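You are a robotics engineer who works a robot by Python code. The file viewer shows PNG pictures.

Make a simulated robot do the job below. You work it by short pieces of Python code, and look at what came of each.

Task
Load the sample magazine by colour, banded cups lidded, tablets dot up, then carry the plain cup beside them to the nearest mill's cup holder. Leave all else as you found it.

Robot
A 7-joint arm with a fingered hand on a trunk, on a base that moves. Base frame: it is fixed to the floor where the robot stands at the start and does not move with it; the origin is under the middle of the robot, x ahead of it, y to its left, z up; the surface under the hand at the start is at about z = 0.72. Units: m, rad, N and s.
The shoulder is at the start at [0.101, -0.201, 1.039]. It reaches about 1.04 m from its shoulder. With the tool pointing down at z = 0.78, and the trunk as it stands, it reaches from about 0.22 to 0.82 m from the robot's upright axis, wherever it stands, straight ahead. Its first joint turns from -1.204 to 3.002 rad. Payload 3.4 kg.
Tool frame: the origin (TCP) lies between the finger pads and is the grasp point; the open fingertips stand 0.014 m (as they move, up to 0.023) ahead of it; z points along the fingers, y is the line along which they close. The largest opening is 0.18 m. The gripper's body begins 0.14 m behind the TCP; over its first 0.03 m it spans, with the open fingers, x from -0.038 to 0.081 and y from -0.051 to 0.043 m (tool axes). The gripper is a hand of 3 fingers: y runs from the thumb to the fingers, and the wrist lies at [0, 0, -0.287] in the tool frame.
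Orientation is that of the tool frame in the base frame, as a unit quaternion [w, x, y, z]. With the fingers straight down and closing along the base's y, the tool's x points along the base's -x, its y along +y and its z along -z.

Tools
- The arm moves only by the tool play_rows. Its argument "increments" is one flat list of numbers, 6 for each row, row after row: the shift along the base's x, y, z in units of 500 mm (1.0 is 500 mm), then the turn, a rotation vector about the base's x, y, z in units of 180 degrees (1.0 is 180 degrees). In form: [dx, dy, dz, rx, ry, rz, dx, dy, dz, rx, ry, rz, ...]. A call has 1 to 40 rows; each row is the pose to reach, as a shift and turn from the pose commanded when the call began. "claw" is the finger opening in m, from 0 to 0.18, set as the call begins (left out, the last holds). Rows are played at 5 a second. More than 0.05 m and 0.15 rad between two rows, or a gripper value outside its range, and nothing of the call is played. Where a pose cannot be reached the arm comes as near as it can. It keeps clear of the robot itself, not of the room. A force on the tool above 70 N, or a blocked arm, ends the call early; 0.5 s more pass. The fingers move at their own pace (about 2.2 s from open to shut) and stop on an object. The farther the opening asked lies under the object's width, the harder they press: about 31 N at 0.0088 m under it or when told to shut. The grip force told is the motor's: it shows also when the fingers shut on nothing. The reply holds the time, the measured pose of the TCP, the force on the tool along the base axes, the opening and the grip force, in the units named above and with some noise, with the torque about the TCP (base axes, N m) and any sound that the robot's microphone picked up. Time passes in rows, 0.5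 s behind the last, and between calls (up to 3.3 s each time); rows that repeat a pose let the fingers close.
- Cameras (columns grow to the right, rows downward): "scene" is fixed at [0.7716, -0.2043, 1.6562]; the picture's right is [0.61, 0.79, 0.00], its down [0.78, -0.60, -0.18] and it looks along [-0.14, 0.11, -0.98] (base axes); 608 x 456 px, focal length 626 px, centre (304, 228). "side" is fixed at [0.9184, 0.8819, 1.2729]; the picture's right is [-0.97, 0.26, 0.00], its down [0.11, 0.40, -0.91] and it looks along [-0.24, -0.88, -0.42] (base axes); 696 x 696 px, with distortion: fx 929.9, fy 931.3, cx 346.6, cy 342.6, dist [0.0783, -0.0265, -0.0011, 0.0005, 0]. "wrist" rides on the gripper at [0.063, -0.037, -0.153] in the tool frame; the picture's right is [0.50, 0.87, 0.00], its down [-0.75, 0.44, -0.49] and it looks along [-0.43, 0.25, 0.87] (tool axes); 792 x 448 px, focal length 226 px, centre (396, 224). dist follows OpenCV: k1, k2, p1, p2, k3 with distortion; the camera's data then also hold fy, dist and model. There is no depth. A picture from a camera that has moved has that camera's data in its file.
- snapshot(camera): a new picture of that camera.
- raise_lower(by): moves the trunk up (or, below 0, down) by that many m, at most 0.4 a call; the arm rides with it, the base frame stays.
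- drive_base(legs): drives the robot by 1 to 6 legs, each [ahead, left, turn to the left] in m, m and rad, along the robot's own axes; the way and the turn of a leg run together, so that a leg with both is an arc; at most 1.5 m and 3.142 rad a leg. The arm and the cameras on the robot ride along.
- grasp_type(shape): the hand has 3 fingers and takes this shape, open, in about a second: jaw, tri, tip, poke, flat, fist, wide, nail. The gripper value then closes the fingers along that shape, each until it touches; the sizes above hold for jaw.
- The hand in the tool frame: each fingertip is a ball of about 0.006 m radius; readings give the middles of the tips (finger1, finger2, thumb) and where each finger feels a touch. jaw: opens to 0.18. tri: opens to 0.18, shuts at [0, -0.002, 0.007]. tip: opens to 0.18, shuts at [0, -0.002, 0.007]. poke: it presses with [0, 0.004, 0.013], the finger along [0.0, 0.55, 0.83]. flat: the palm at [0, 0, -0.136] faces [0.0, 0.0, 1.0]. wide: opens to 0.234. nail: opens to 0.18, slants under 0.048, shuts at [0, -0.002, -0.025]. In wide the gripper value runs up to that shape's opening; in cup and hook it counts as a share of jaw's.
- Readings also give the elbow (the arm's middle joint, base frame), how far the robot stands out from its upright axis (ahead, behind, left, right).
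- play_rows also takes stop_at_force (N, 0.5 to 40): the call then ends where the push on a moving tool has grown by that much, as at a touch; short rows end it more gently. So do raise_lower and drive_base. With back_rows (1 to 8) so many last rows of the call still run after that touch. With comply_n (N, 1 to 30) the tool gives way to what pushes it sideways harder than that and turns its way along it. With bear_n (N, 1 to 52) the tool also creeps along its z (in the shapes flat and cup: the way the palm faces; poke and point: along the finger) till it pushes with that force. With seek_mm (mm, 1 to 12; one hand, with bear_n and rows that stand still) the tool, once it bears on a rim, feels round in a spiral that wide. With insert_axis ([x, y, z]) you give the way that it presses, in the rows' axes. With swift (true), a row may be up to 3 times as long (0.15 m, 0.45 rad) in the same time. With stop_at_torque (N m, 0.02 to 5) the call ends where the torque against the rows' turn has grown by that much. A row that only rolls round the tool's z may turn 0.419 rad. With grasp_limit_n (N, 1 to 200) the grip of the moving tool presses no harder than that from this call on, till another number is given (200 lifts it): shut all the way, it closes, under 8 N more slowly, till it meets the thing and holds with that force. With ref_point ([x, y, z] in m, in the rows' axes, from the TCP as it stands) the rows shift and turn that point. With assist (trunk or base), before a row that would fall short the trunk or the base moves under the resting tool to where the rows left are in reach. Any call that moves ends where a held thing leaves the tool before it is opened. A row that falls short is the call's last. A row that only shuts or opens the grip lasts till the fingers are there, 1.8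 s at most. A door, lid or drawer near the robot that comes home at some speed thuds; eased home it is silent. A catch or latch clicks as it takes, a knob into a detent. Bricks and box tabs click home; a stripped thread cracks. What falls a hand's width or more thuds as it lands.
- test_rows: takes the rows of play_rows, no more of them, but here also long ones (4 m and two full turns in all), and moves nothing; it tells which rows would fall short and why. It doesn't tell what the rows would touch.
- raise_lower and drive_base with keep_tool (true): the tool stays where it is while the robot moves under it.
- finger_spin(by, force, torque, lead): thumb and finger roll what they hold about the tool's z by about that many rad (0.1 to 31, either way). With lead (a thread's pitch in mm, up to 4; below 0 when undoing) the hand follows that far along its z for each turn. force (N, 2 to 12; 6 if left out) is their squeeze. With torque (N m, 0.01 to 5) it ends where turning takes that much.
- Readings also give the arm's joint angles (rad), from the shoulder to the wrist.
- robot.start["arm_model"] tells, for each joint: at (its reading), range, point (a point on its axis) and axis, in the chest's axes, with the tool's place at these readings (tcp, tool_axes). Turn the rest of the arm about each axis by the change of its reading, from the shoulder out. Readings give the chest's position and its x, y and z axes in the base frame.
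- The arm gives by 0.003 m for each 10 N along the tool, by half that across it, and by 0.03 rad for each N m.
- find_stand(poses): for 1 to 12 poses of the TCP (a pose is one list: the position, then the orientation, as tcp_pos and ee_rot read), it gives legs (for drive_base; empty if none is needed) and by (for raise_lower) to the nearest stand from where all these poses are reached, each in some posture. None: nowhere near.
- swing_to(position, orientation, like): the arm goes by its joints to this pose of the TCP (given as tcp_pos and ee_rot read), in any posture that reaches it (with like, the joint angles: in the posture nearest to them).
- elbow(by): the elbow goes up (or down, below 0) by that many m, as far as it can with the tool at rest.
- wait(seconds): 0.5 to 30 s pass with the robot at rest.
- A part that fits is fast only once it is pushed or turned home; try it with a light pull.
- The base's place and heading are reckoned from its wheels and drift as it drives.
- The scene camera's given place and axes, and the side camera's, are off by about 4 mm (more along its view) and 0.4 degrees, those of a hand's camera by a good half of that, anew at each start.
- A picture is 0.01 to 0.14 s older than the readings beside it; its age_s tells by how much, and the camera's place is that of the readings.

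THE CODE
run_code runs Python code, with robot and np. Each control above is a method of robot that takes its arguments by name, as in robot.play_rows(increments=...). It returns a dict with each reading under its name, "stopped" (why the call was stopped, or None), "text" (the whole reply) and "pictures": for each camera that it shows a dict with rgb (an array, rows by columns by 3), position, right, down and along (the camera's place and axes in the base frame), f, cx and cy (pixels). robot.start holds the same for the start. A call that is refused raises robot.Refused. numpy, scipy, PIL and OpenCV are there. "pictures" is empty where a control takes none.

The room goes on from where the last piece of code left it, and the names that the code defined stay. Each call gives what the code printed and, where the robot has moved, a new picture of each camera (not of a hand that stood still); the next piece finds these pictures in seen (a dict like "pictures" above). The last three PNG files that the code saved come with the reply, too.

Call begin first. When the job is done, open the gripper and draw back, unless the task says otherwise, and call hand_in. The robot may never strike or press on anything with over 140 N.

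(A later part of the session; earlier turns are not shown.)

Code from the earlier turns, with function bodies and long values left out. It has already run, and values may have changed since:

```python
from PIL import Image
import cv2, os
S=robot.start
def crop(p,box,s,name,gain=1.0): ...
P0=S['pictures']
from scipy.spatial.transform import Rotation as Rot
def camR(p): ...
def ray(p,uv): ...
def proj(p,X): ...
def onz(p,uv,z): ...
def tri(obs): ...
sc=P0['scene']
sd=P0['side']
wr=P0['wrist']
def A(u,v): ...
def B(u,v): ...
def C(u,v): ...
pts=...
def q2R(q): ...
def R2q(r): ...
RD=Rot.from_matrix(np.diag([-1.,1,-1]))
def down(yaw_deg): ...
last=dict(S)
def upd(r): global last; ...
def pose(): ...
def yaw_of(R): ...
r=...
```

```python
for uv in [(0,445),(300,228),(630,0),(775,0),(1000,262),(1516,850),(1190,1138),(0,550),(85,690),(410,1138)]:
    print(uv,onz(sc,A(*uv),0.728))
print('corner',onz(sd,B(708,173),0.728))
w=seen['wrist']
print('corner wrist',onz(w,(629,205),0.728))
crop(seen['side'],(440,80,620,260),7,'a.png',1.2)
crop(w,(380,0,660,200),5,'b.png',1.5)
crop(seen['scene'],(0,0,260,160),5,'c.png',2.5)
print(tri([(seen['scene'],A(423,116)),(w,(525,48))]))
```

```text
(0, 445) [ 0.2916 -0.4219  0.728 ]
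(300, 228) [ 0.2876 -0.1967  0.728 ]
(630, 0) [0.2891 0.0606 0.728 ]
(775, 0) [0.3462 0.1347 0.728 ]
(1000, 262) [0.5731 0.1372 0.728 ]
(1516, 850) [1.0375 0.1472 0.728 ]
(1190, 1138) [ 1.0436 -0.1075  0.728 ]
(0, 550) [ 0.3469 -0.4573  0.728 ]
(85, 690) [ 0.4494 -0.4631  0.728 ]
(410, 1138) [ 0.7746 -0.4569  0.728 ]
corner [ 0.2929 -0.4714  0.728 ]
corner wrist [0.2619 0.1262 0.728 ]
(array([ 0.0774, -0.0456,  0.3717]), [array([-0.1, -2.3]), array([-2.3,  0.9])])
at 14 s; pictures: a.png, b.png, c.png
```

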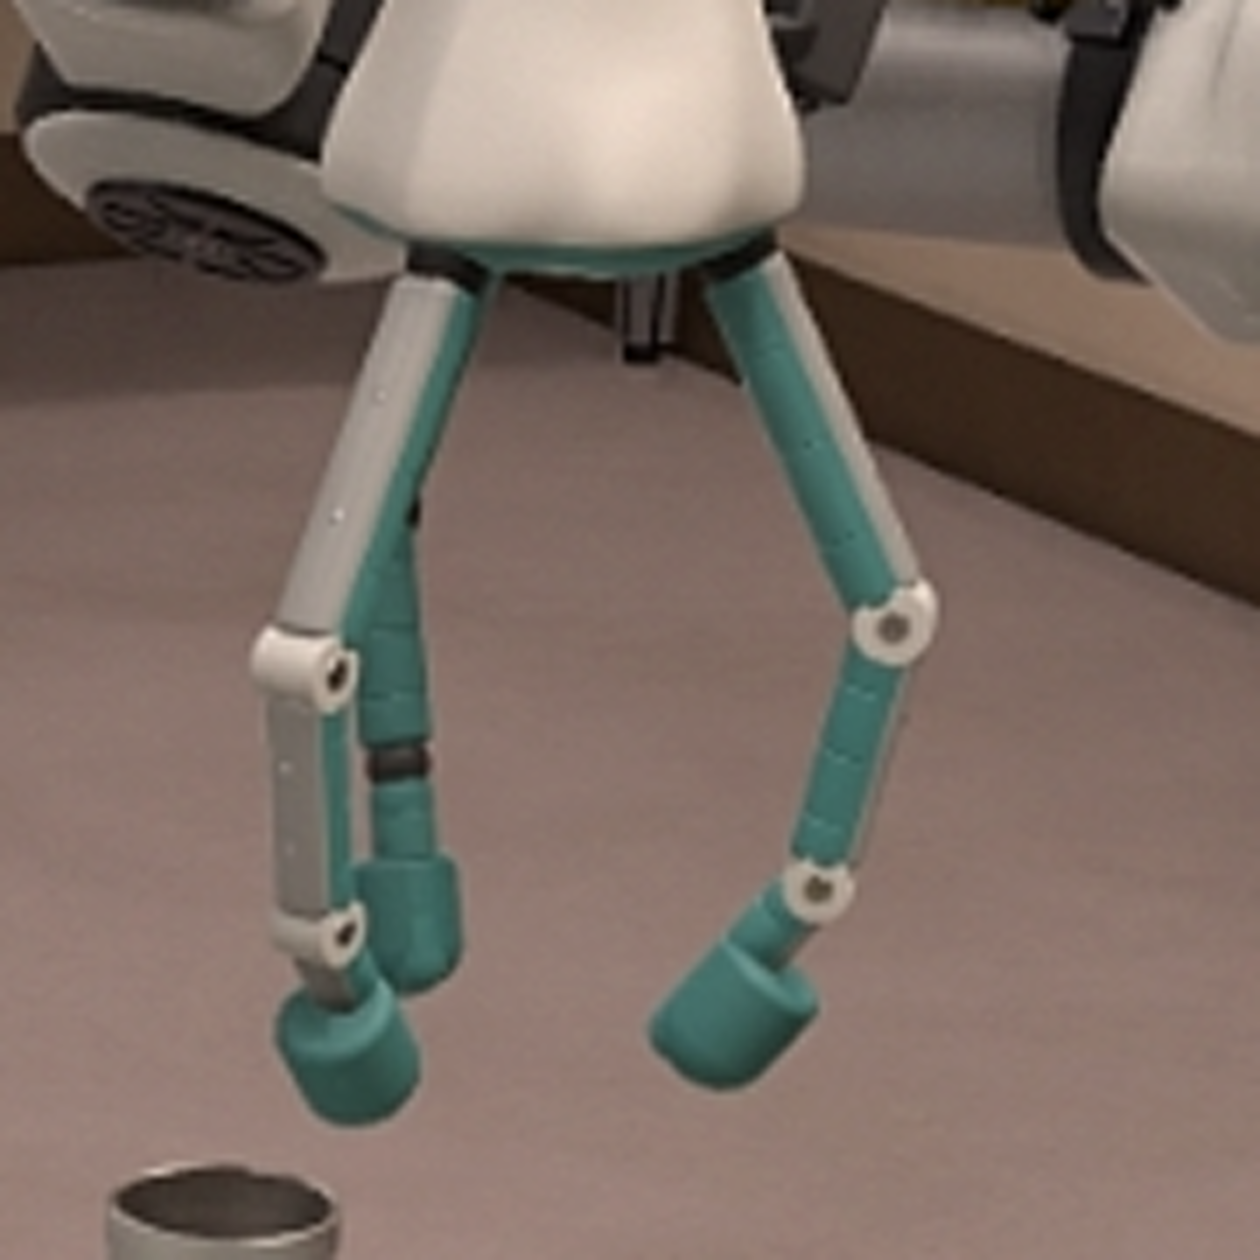

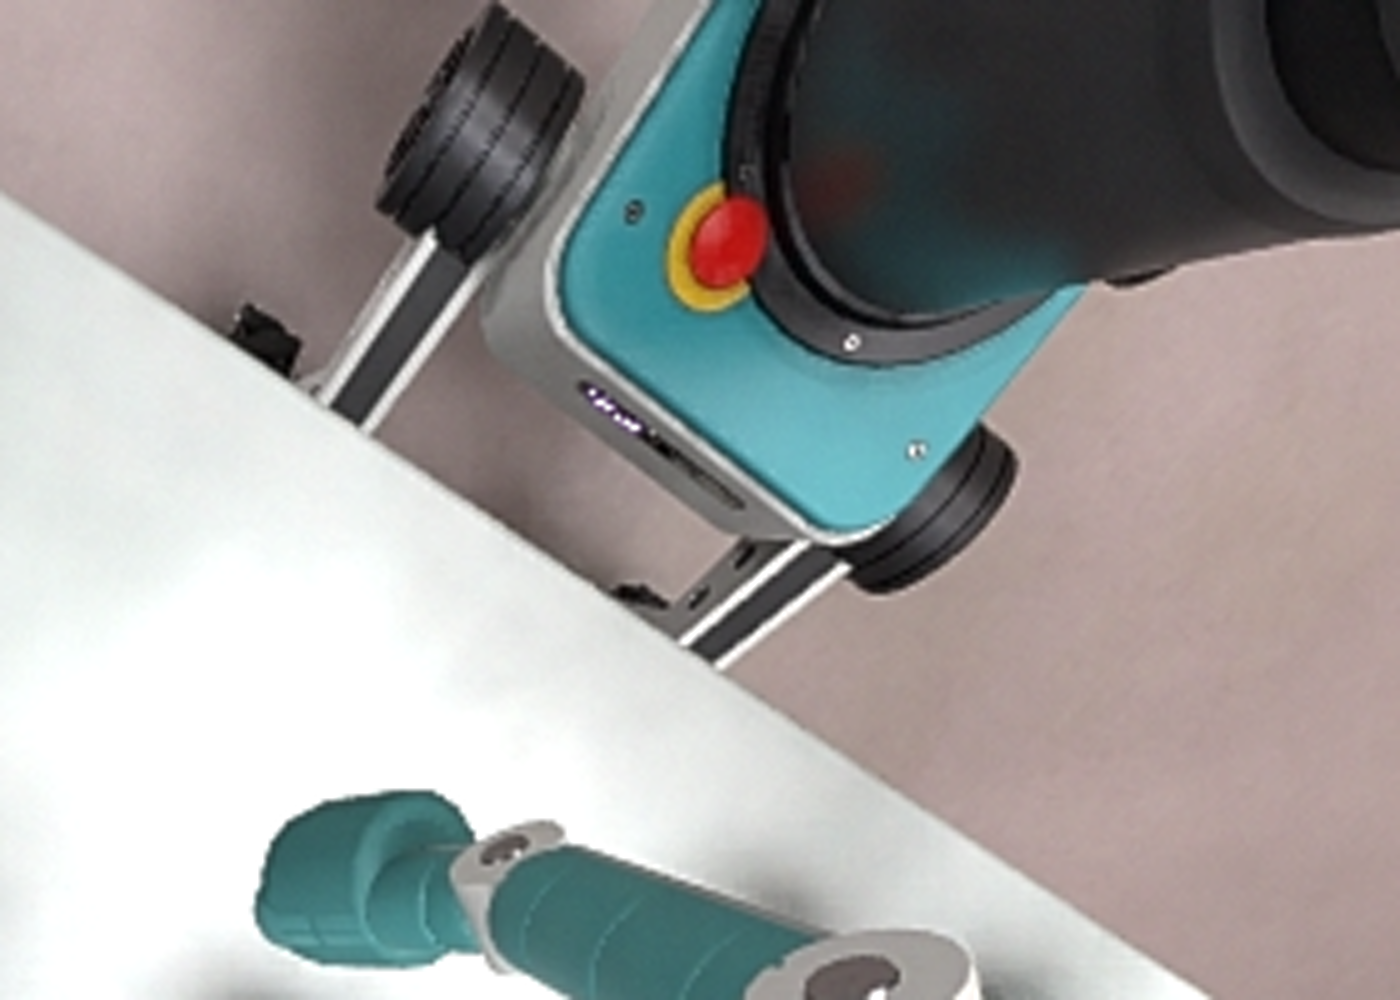

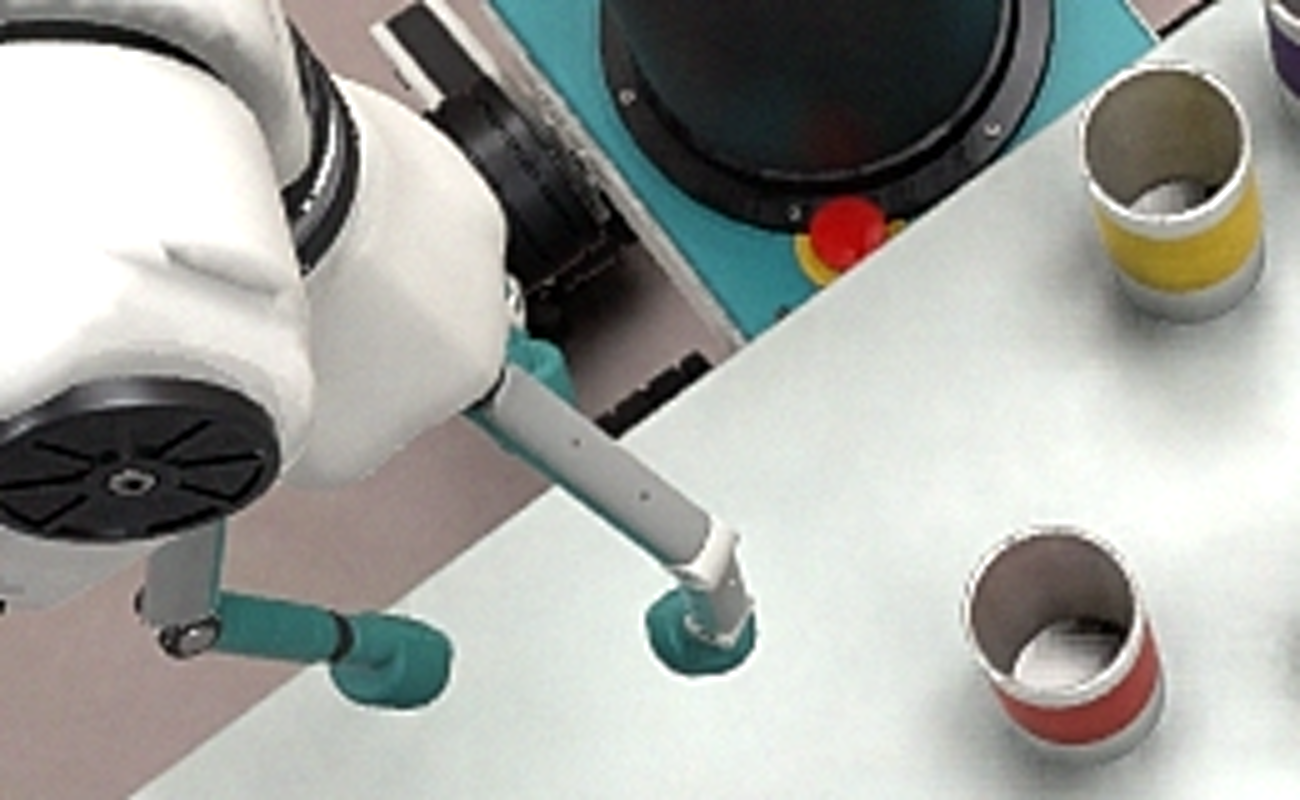

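```python
def brief(r):
    ks=['t','stopped','tcp_pos','force','mean force','finger_gap','gripper_force']
    s=' '.join(f"{k}={r[k]}" for k in ks if k in r)
    R=q2R(r['ee_rot']); z=R.apply([0,0,1]); x=R.apply([1,0,0])
    s+=f" zdir={np.round(z,3)} yaw={np.degrees(np.arctan2(-x[1],-x[0]))%360:.1f}"
    known={'stopped','text','t','tcp_pos','ee_rot','force','mean force','ft_torque','finger_gap','gripper_force','shape','fingertips','joint angles','elbow',"joints allow a turn about the tool's z of",'trunk travel left (down, up)','robot x, y, heading','stands out','chest position','chest axes','pictures'}
    for k in r:
        if k not in known: s+=f" | {k}: {r[k]}"
    print(s)
def rows_to(p0,R0,p1,R1,step=0.035,rstep=0.12,ease=True,hold=1,rv=None):
    d=np.array(p1,float)-p0
    if rv is None: rv=(R1*R0.inv()).as_rotvec()
    n=max(np.linalg.norm(d)/step,np.linalg.norm(rv)/rstep)
    if ease and n>1.5:
        N=int(np.ceil(n))+2
        v=np.ones(N); v[0]=v[-1]=0.33; v[1]=v[-2]=0.67 if N>3 else 1
        s=np.cumsum(v)/v.sum()
    else:
        N=max(1,int(np.ceil(n))); s=np.arange(1,N+1)/N
    s=list(s)+[1.]*hold
    return [np.r_[d*t/0.5,rv*t/np.pi] for t in s]
def play(rows,**kw):
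    return upd(robot.play_rows(increments=[float(x) for x in np.ravel(rows)],**kw))
def goto(p=None,R=None,step=0.035,rstep=0.12,hold=1,ease=True,v=True,**kw):
    p0,R0=pose()
    p=p0 if p is None else np.array(p,float); R=R0 if R is None else R
    rows=rows_to(p0,R0,p,R,step,rstep,ease,hold)
    assert len(rows)<=40,len(rows)
    r=play(rows,**kw)
    if v: brief(r)
    return r
def rel(d,**kw):
    p0,R0=pose(); return goto(p0+np.array(d,float),None,**kw)
def test(p,R):
    p0,R0=pose()
    rows=rows_to(p0,R0,p,R,0.045,0.14,False,0)
    return robot.test_rows(increments=[float(x) for x in np.ravel(rows[:40])])['text']
def snap(c='wrist'):
    r=robot.snapshot(camera=c); return r['pictures'][c]
def save(p,name,s=2,gain=1.0):
    h,w=p['rgb'].shape[:2]; crop(p,(0,0,w,h),s,name,gain)
print(test([0.42,-0.3,1.05],down(0)))
goto([0.45,-0.28,1.0],down(0))
print(last['joint angles'])
views=[]
for yw in (90,180,270):
    r=goto(None,down(yw)); views.append(r['pictures']['wrist']); print(last['joint angles'])
for v_,n in zip(views,'abc'): save(v_,n+'.png')
```

```text
every row is in reach
fingertips at the last pose, as now bent (base frame): [[0.39, -0.281, 1.043], [0.452, -0.281, 1.043], [0.421, -0.335, 1.043]]
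t=16.2 stopped=None tcp_pos=[0.4513, -0.2778, 0.9997] force=[-0.2, -0.4, 0.3] finger_gap=0.0602 gripper_force=0.1 zdir=[-0.002  0.002 -1.   ] yaw=0.0
[2.234, 1.136, -1.4, 1.902, -1.21, 2.012, 2.433]
t=20.0 stopped=None tcp_pos=[0.4503, -0.2779, 1.0009] force=[0.3, 0.0, -0.7] finger_gap=0.0602 gripper_force=0.0 zdir=[ 0.     0.006 -1.   ] yaw=90.0
Traceback (most recent call last):
  File "code5", line 48, in <module>
    r=goto(None,down(yw)); views.append(r['pictures']['wrist']); print(last['joint angles'])
                                        ~~~~~~~~~~~~~^^^^^^^^^
KeyError: 'wrist'
at 20 s; pictures: scene, wrist, side
```

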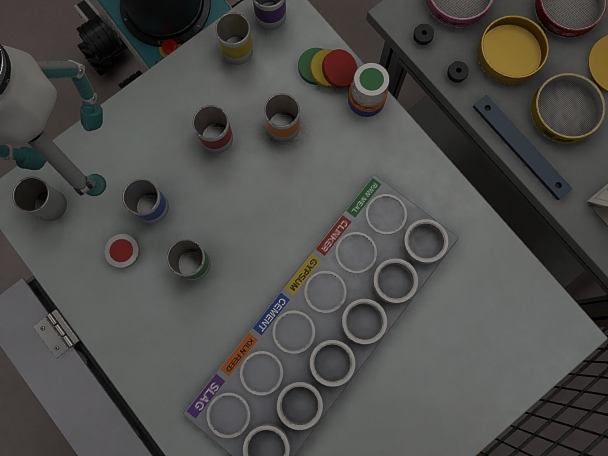

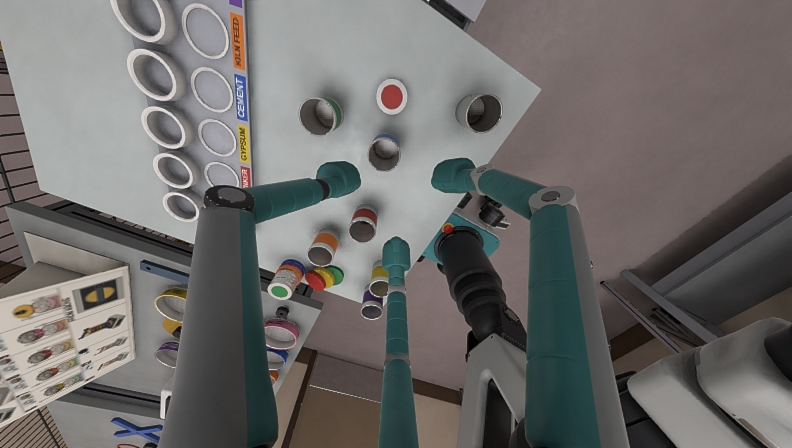

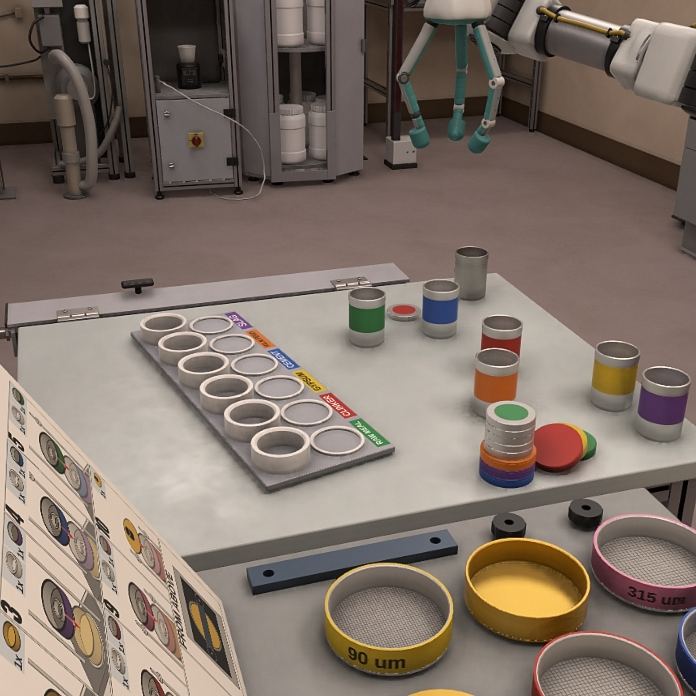

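```python
VIEWS=[seen['wrist']]
CAMR=np.array([[0.50,0.87,0.0],[-0.75,0.44,-0.49],[-0.43,0.25,0.87]])
w=seen['wrist']; p,R=pose()
Rtc=R.inv().as_matrix()@camR(w).T; ptc=R.inv().apply(np.array(w['position'])-p)
print(Rtc.T,ptc,last['joint angles'])
def look(az,el,roll=0):
    a,e=np.radians([az,el]); al=np.array([np.cos(e)*np.cos(a),np.cos(e)*np.sin(a),np.sin(e)])
    r=np.array([np.sin(a),-np.cos(a),0]); d=np.cross(al,r)
    M=np.c_[r,d,al]@Rot.from_euler('z',roll,degrees=True).as_matrix()
    return Rot.from_matrix(M@Rtc.T)
for az,el,roll,pp in [(-90,-20,180,[0.45,-0.65,1.2]),(-45,-20,180,[0.65,-0.55,1.2]),(0,-20,180,[0.7,-0.3,1.2]),(0,-20,0,[0.7,-0.3,1.2])]:
    R_=look(az,el,roll); print(az,R_.apply([0,0,1]),test(pp,R_))
```

```text
[[ 0.5008  0.8655 -0.0008]
 [-0.7543  0.436  -0.4908]
 [-0.4245  0.2464  0.8713]] [ 0.0639 -0.0357 -0.1511] [2.075, 1.133, -1.271, 1.909, -1.258, 2.033, 0.869]
-90 [-0.0008 -0.6508 -0.7592] would fall short: row 6, 7, 8, 9, 10, 11, 12, 13, 14, 15, 16, 17, 18, 19 (row 6: joint 1, 6 at its end (1 is at the shoulder); short by 0.004 m and 0.017 rad; another posture of the arm reaches the last pose; with assist the robot looks for a place from which the rows are in reach)
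fingertips at the last pose, as now bent (base frame): [[0.482, -0.643, 1.182], [0.451, -0.683, 1.217], [0.42, -0.642, 1.182]]
-45 [ 0.4596 -0.4608 -0.7592] every row is in reach
fingertips at the last pose, as now bent (base frame): [[0.666, -0.523, 1.182], [0.673, -0.574, 1.217], [0.622, -0.567, 1.182]]
0 [ 0.6508 -0.0008 -0.7592] every row is in reach
fingertips at the last pose, as now bent (base frame): [[0.692, -0.27, 1.182], [0.733, -0.302, 1.217], [0.691, -0.333, 1.182]]
0 [0.9866 0.0008 0.1632] every row is in reach
fingertips at the last pose, as now bent (base frame): [[0.705, -0.333, 1.218], [0.714, -0.301, 1.165], [0.704, -0.27, 1.218]]
at 20 s; pictures: scene, wrist, side
```

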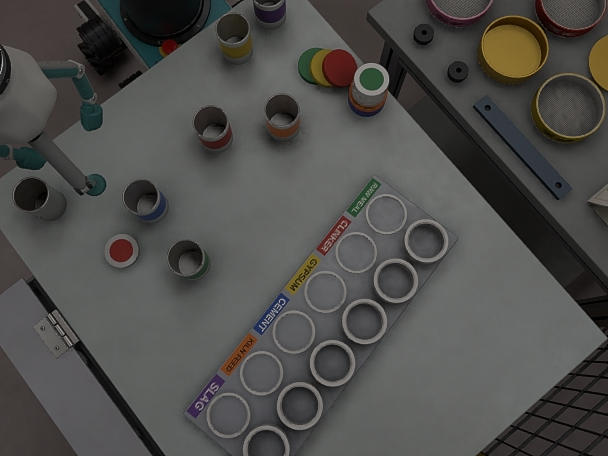

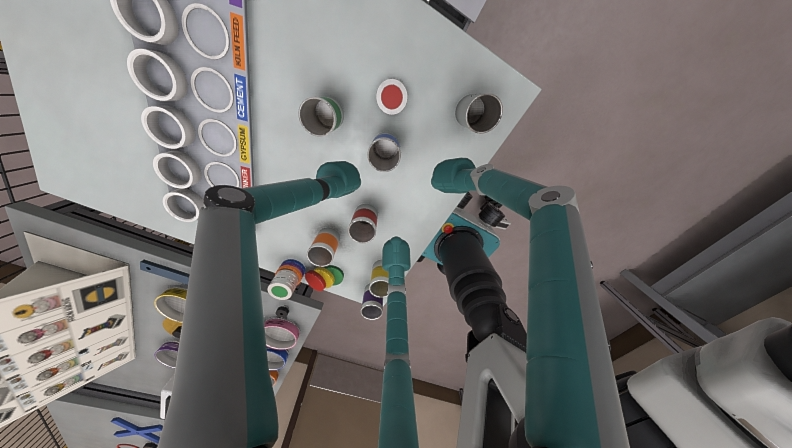

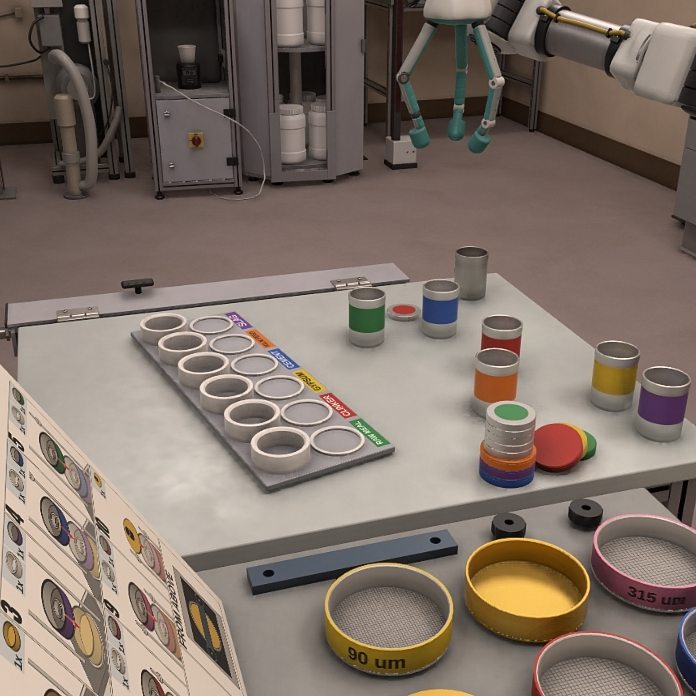

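```python
goto([0.7,-0.3,1.2],look(0,-20),claw=0.18); a=snap(); VIEWS.append(a); save(a,'a.png'); print(last['joint angles'])
t=test([0.55,-0.7,1.2],look(-60,-20)); print(t)
if t.startswith('every'):
    goto([0.55,-0.7,1.2],look(-60,-20)); a=snap(); VIEWS.append(a); save(a,'b.png'); print(last['joint angles'])
    t=test([0.2,-0.85,1.2],look(-120,-20)); print(t)
```

```text
t=24.2 stopped=None tcp_pos=[0.7012, -0.3023, 1.198] force=[-0.3, 0.4, 0.6] finger_gap=0.1797 gripper_force=0.0 zdir=[0.986 0.001 0.165] yaw=74.2
[2.267, 1.374, -1.562, 2.286, -2.773, 0.944, 0.297]
every row is in reach
fingertips at the last pose, as now bent (base frame): [[0.477, -0.741, 1.25], [0.562, -0.72, 1.107], [0.621, -0.656, 1.249]]
t=29.8 stopped=None tcp_pos=[0.5502, -0.6982, 1.1997] force=[0.5, 0.5, 0.6] finger_gap=0.1797 gripper_force=0.0 zdir=[ 0.495 -0.853  0.167] yaw=14.0
[0.559, 2.028, -0.166, 2.105, -2.857, 1.464, 0.607]
every row is in reach
fingertips at the last pose, as now bent (base frame): [[0.127, -0.809, 1.25], [0.188, -0.872, 1.107], [0.272, -0.892, 1.25]]
at 30 s; pictures: scene, wrist, side, a.png, b.png
```

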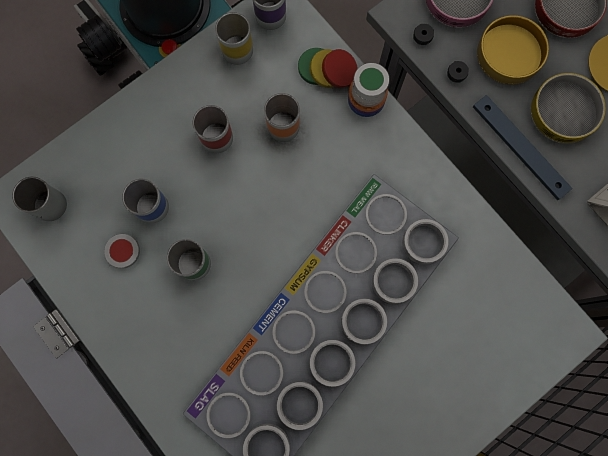

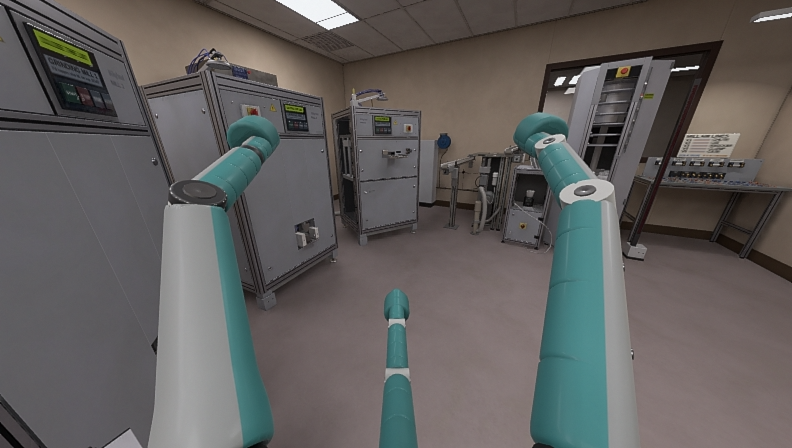

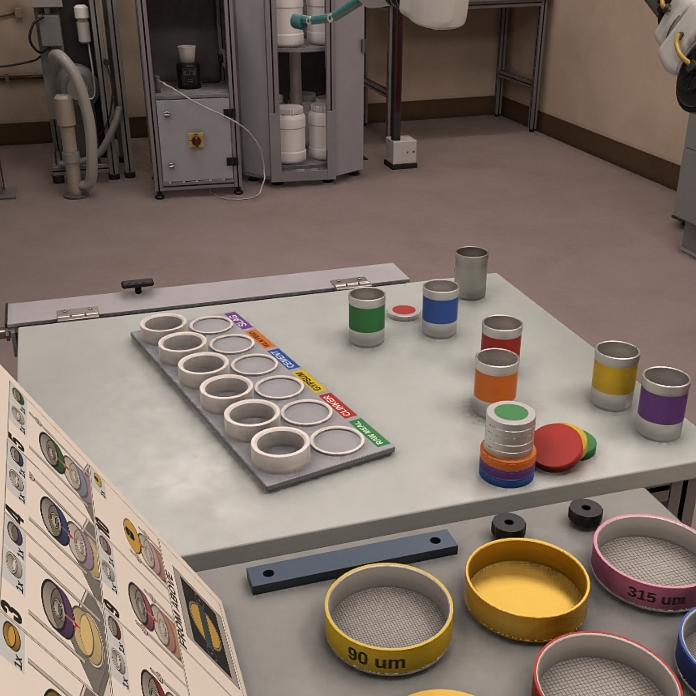

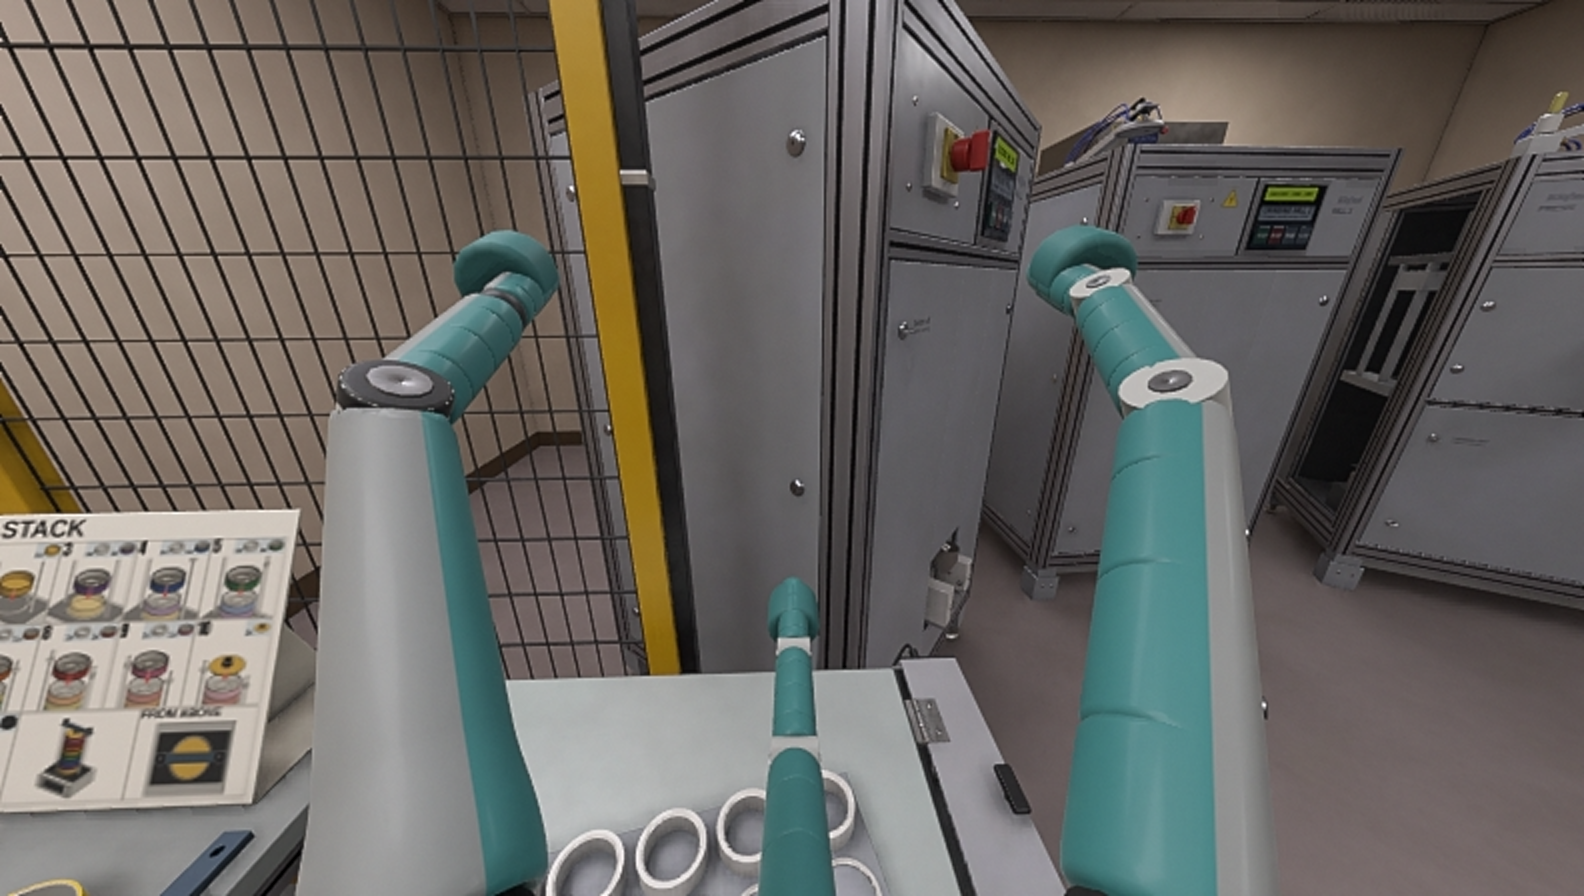

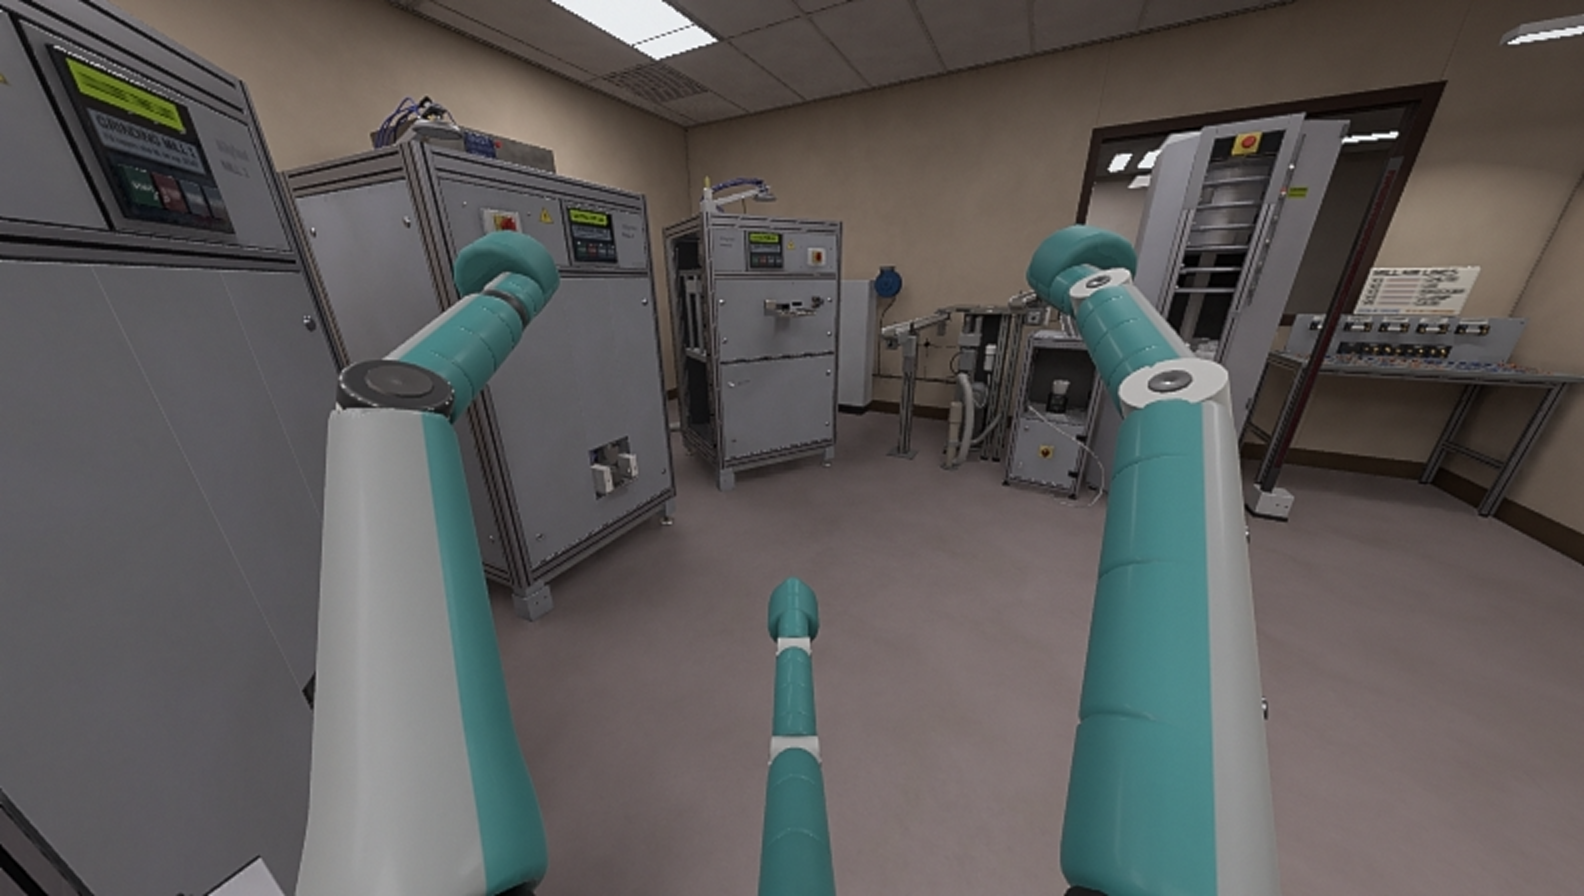

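```python
def go_if(p,R,**kw):
    t=test(p,R)
    if t.startswith('every'):
        return goto(p,R,**kw)
    print('NOT REACHED',t); return None
if go_if([0.7,-0.8,1.1],look(-15,-40)):
    a=snap(); VIEWS.append(a); save(a,'a.png'); print(last['joint angles'])
if go_if([0.2,-0.85,1.1],look(-120,-30)):
    a=snap(); VIEWS.append(a); save(a,'b.png'); print(last['joint angles'])
```

```text
t=33.0 stopped=None tcp_pos=[0.6983, -0.8018, 1.1014] force=[-1.3, 0.1, 0.5] finger_gap=0.1797 gripper_force=0.1 zdir=[ 0.95  -0.252 -0.185] yaw=92.9
[0.115, 2.178, -0.386, 1.192, -2.419, -0.272, 0.51]
t=37.4 stopped=None tcp_pos=[0.1999, -0.8491, 1.0996] force=[-0.2, -0.2, 1.1] finger_gap=0.1797 gripper_force=0.1 zdir=[-0.5   -0.866 -0.01 ] yaw=331.0
[0.464, 2.307, -0.696, 1.827, -2.34, 1.805, 1.007]
at 37 s; pictures: scene, wrist, side, a.png, b.png
```

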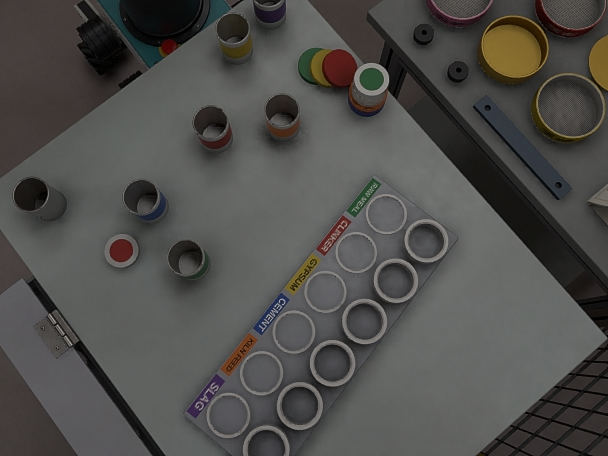

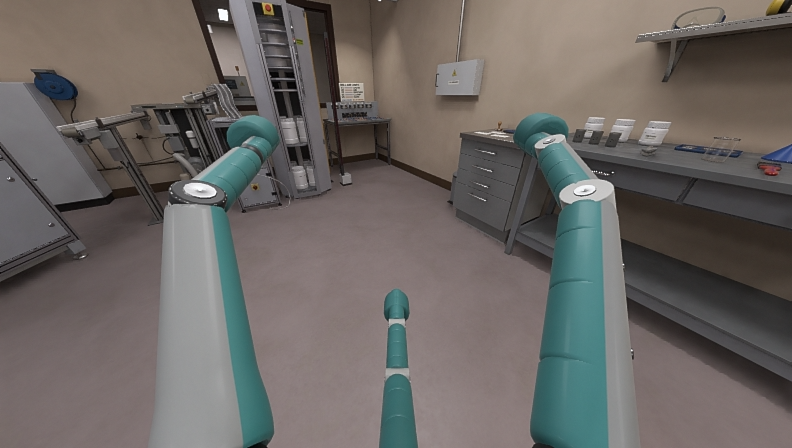

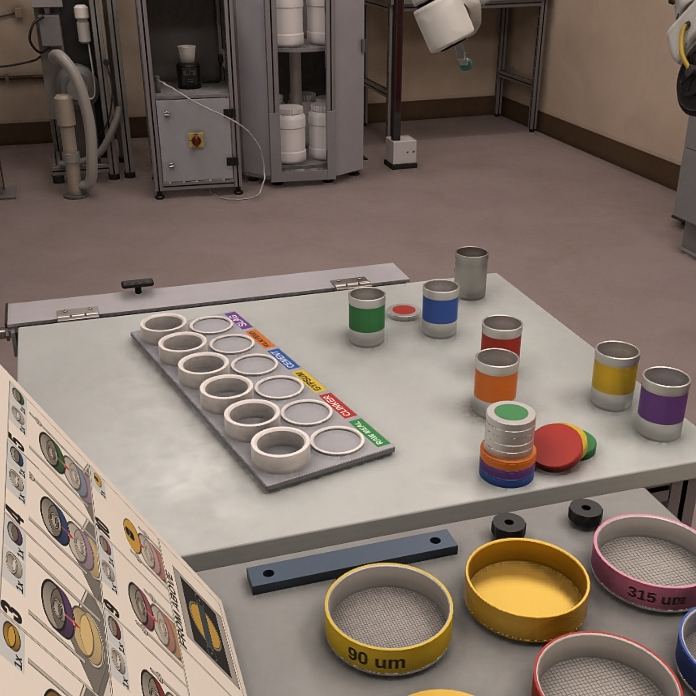

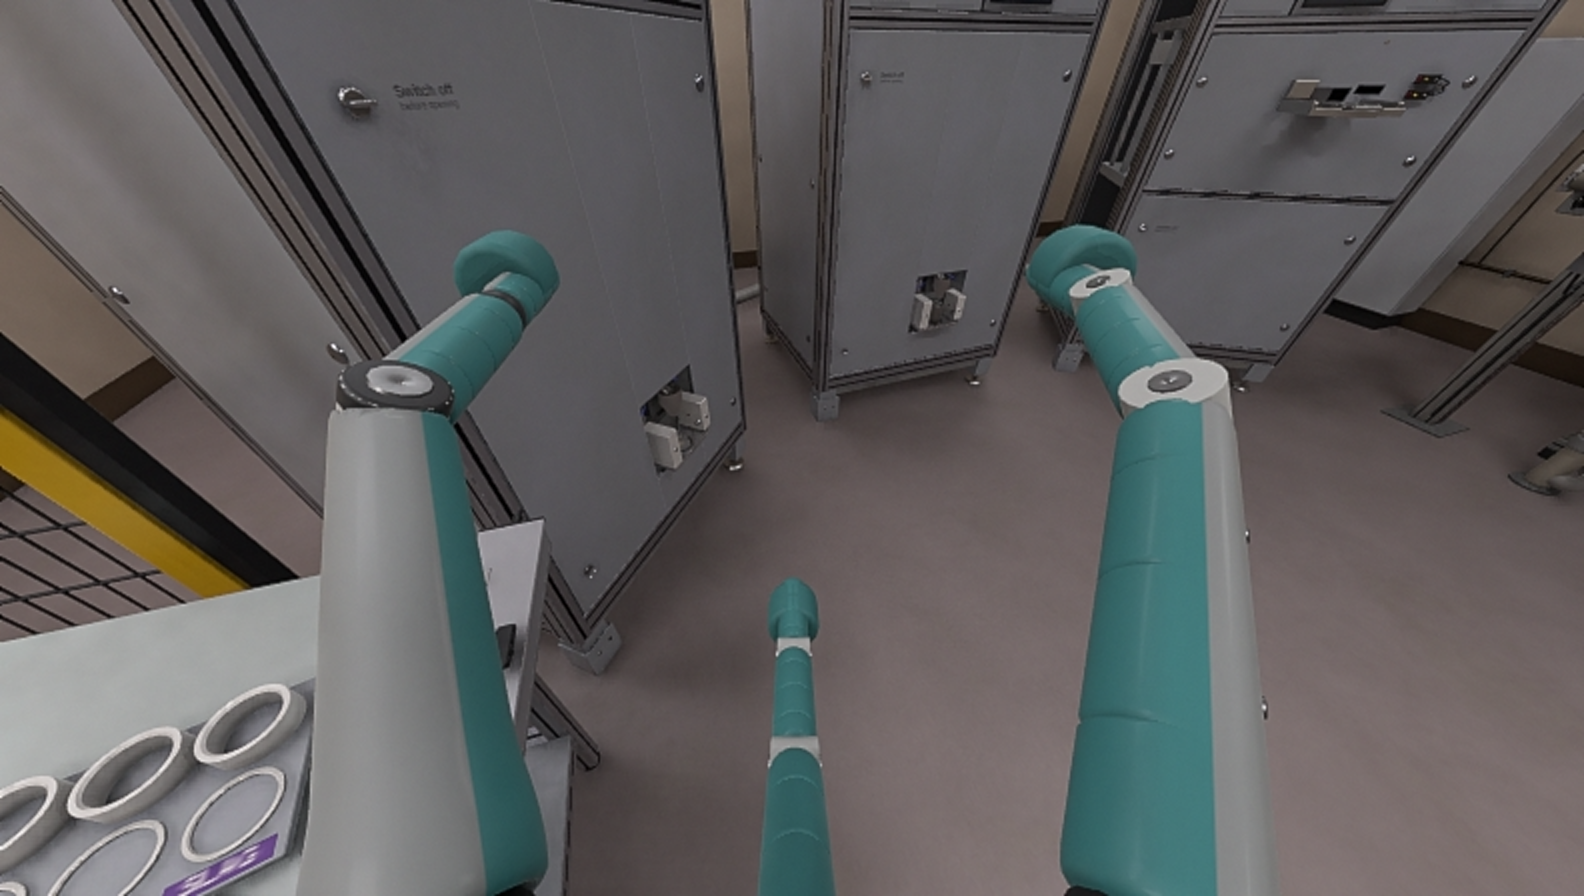

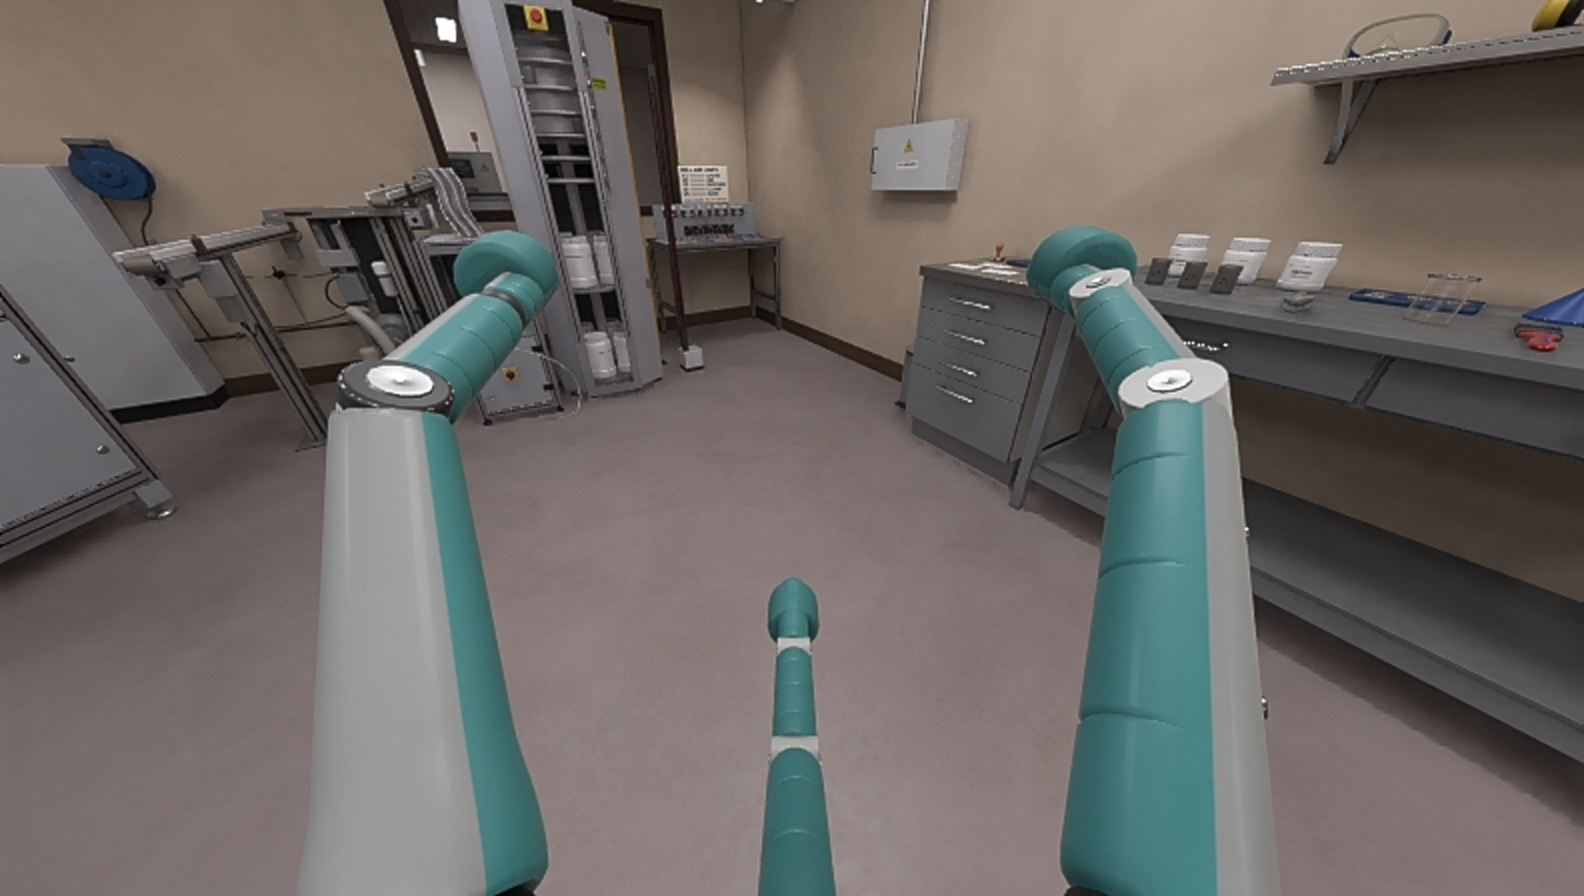

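```python
print(onz(VIEWS[-1],(508,252),0), onz(VIEWS[-2],(298,334),0), onz(VIEWS[-2],(368,234),0), onz(VIEWS[-2],(412,208),0),onz(VIEWS[-2],(295,383),0))
for R_,pp in [(down(0),[0.1,-0.75,0.8]),(down(30),[0.1,-0.75,0.8]),(look(45,-45,180),[0.1,-0.7,0.6])]:
    print(test(pp,R_))
```

```text
[-1.3219 -1.578   0.    ] [ 1.2146 -0.4061  0.    ] [ 1.8849 -0.8886  0.    ] [ 2.1249 -1.3295  0.    ] [ 0.9898 -0.4067  0.    ]
every row is in reach
fingertips at the last pose, as now bent (base frame): [[0.017, -0.702, 0.792], [0.185, -0.702, 0.792], [0.101, -0.846, 0.793]]
every row is in reach
fingertips at the last pose, as now bent (base frame): [[0.004, -0.751, 0.792], [0.15, -0.667, 0.792], [0.149, -0.833, 0.793]]
every row is in reach
fingertips at the last pose, as now bent (base frame): [[0.01, -0.673, 0.579], [0.169, -0.633, 0.618], [0.128, -0.79, 0.581]]
at 37 s; pictures: scene, wrist, side
```

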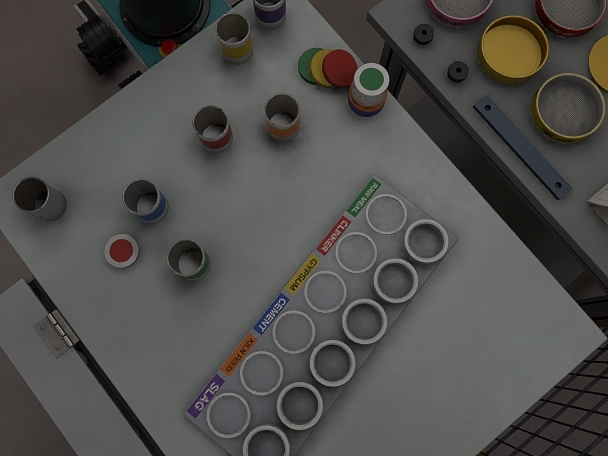

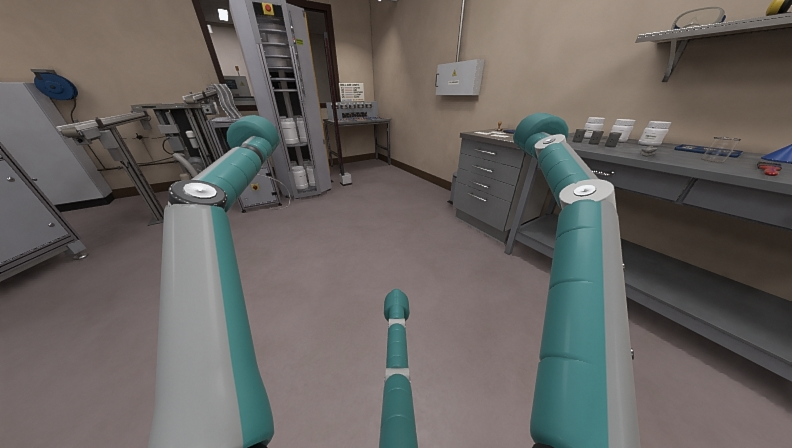

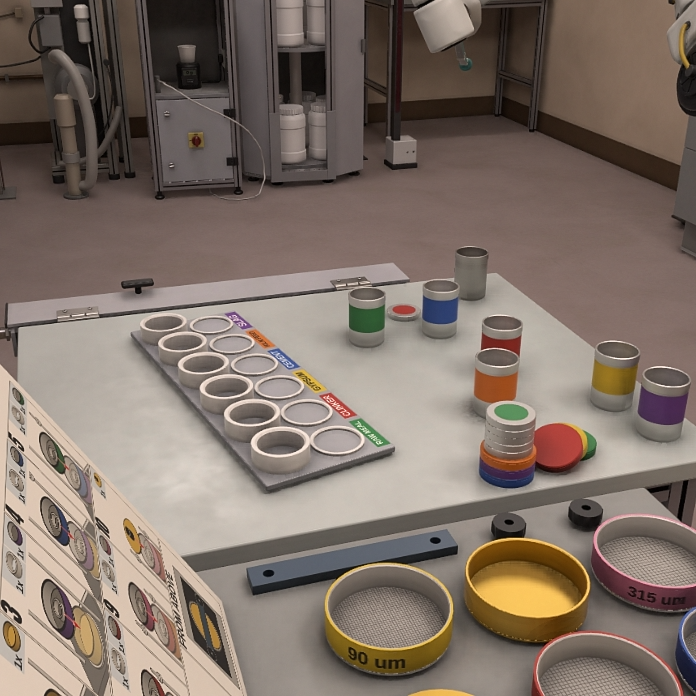

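```python
go_if([0.08,-0.75,0.8],down(20))
if go_if([0.08,-0.68,0.55],look(50,-40,180),stop_at_force=None) if False else go_if([0.08,-0.68,0.55],look(50,-40,180)):
    a=snap(); VIEWS.append(a); Image.fromarray(cv2.resize(a['rgb'][::-1,::-1],None,fx=2,fy=2,interpolation=cv2.INTER_CUBIC)).save('a.png'); print(last['joint angles'],last['stands out'])
```

```text
t=41.8 stopped=None tcp_pos=[0.0813, -0.75, 0.8012] force=[0.1, -0.2, 0.3] finger_gap=0.1797 gripper_force=0.0 zdir=[ 0.001 -0.004 -1.   ] yaw=19.7
t=44.3 stopped=None tcp_pos=[0.0805, -0.6794, 0.5494] force=[1.2, 0.8, 0.4] finger_gap=0.1797 gripper_force=0.1 zdir=[ 0.225  0.274 -0.935] yaw=18.6
[2.016, 2.367, -2.253, 1.237, -1.183, 1.182, -0.035] [0.279, 0.258, 0.238, 0.831]
at 44 s; pictures: scene, wrist, side, a.png
```

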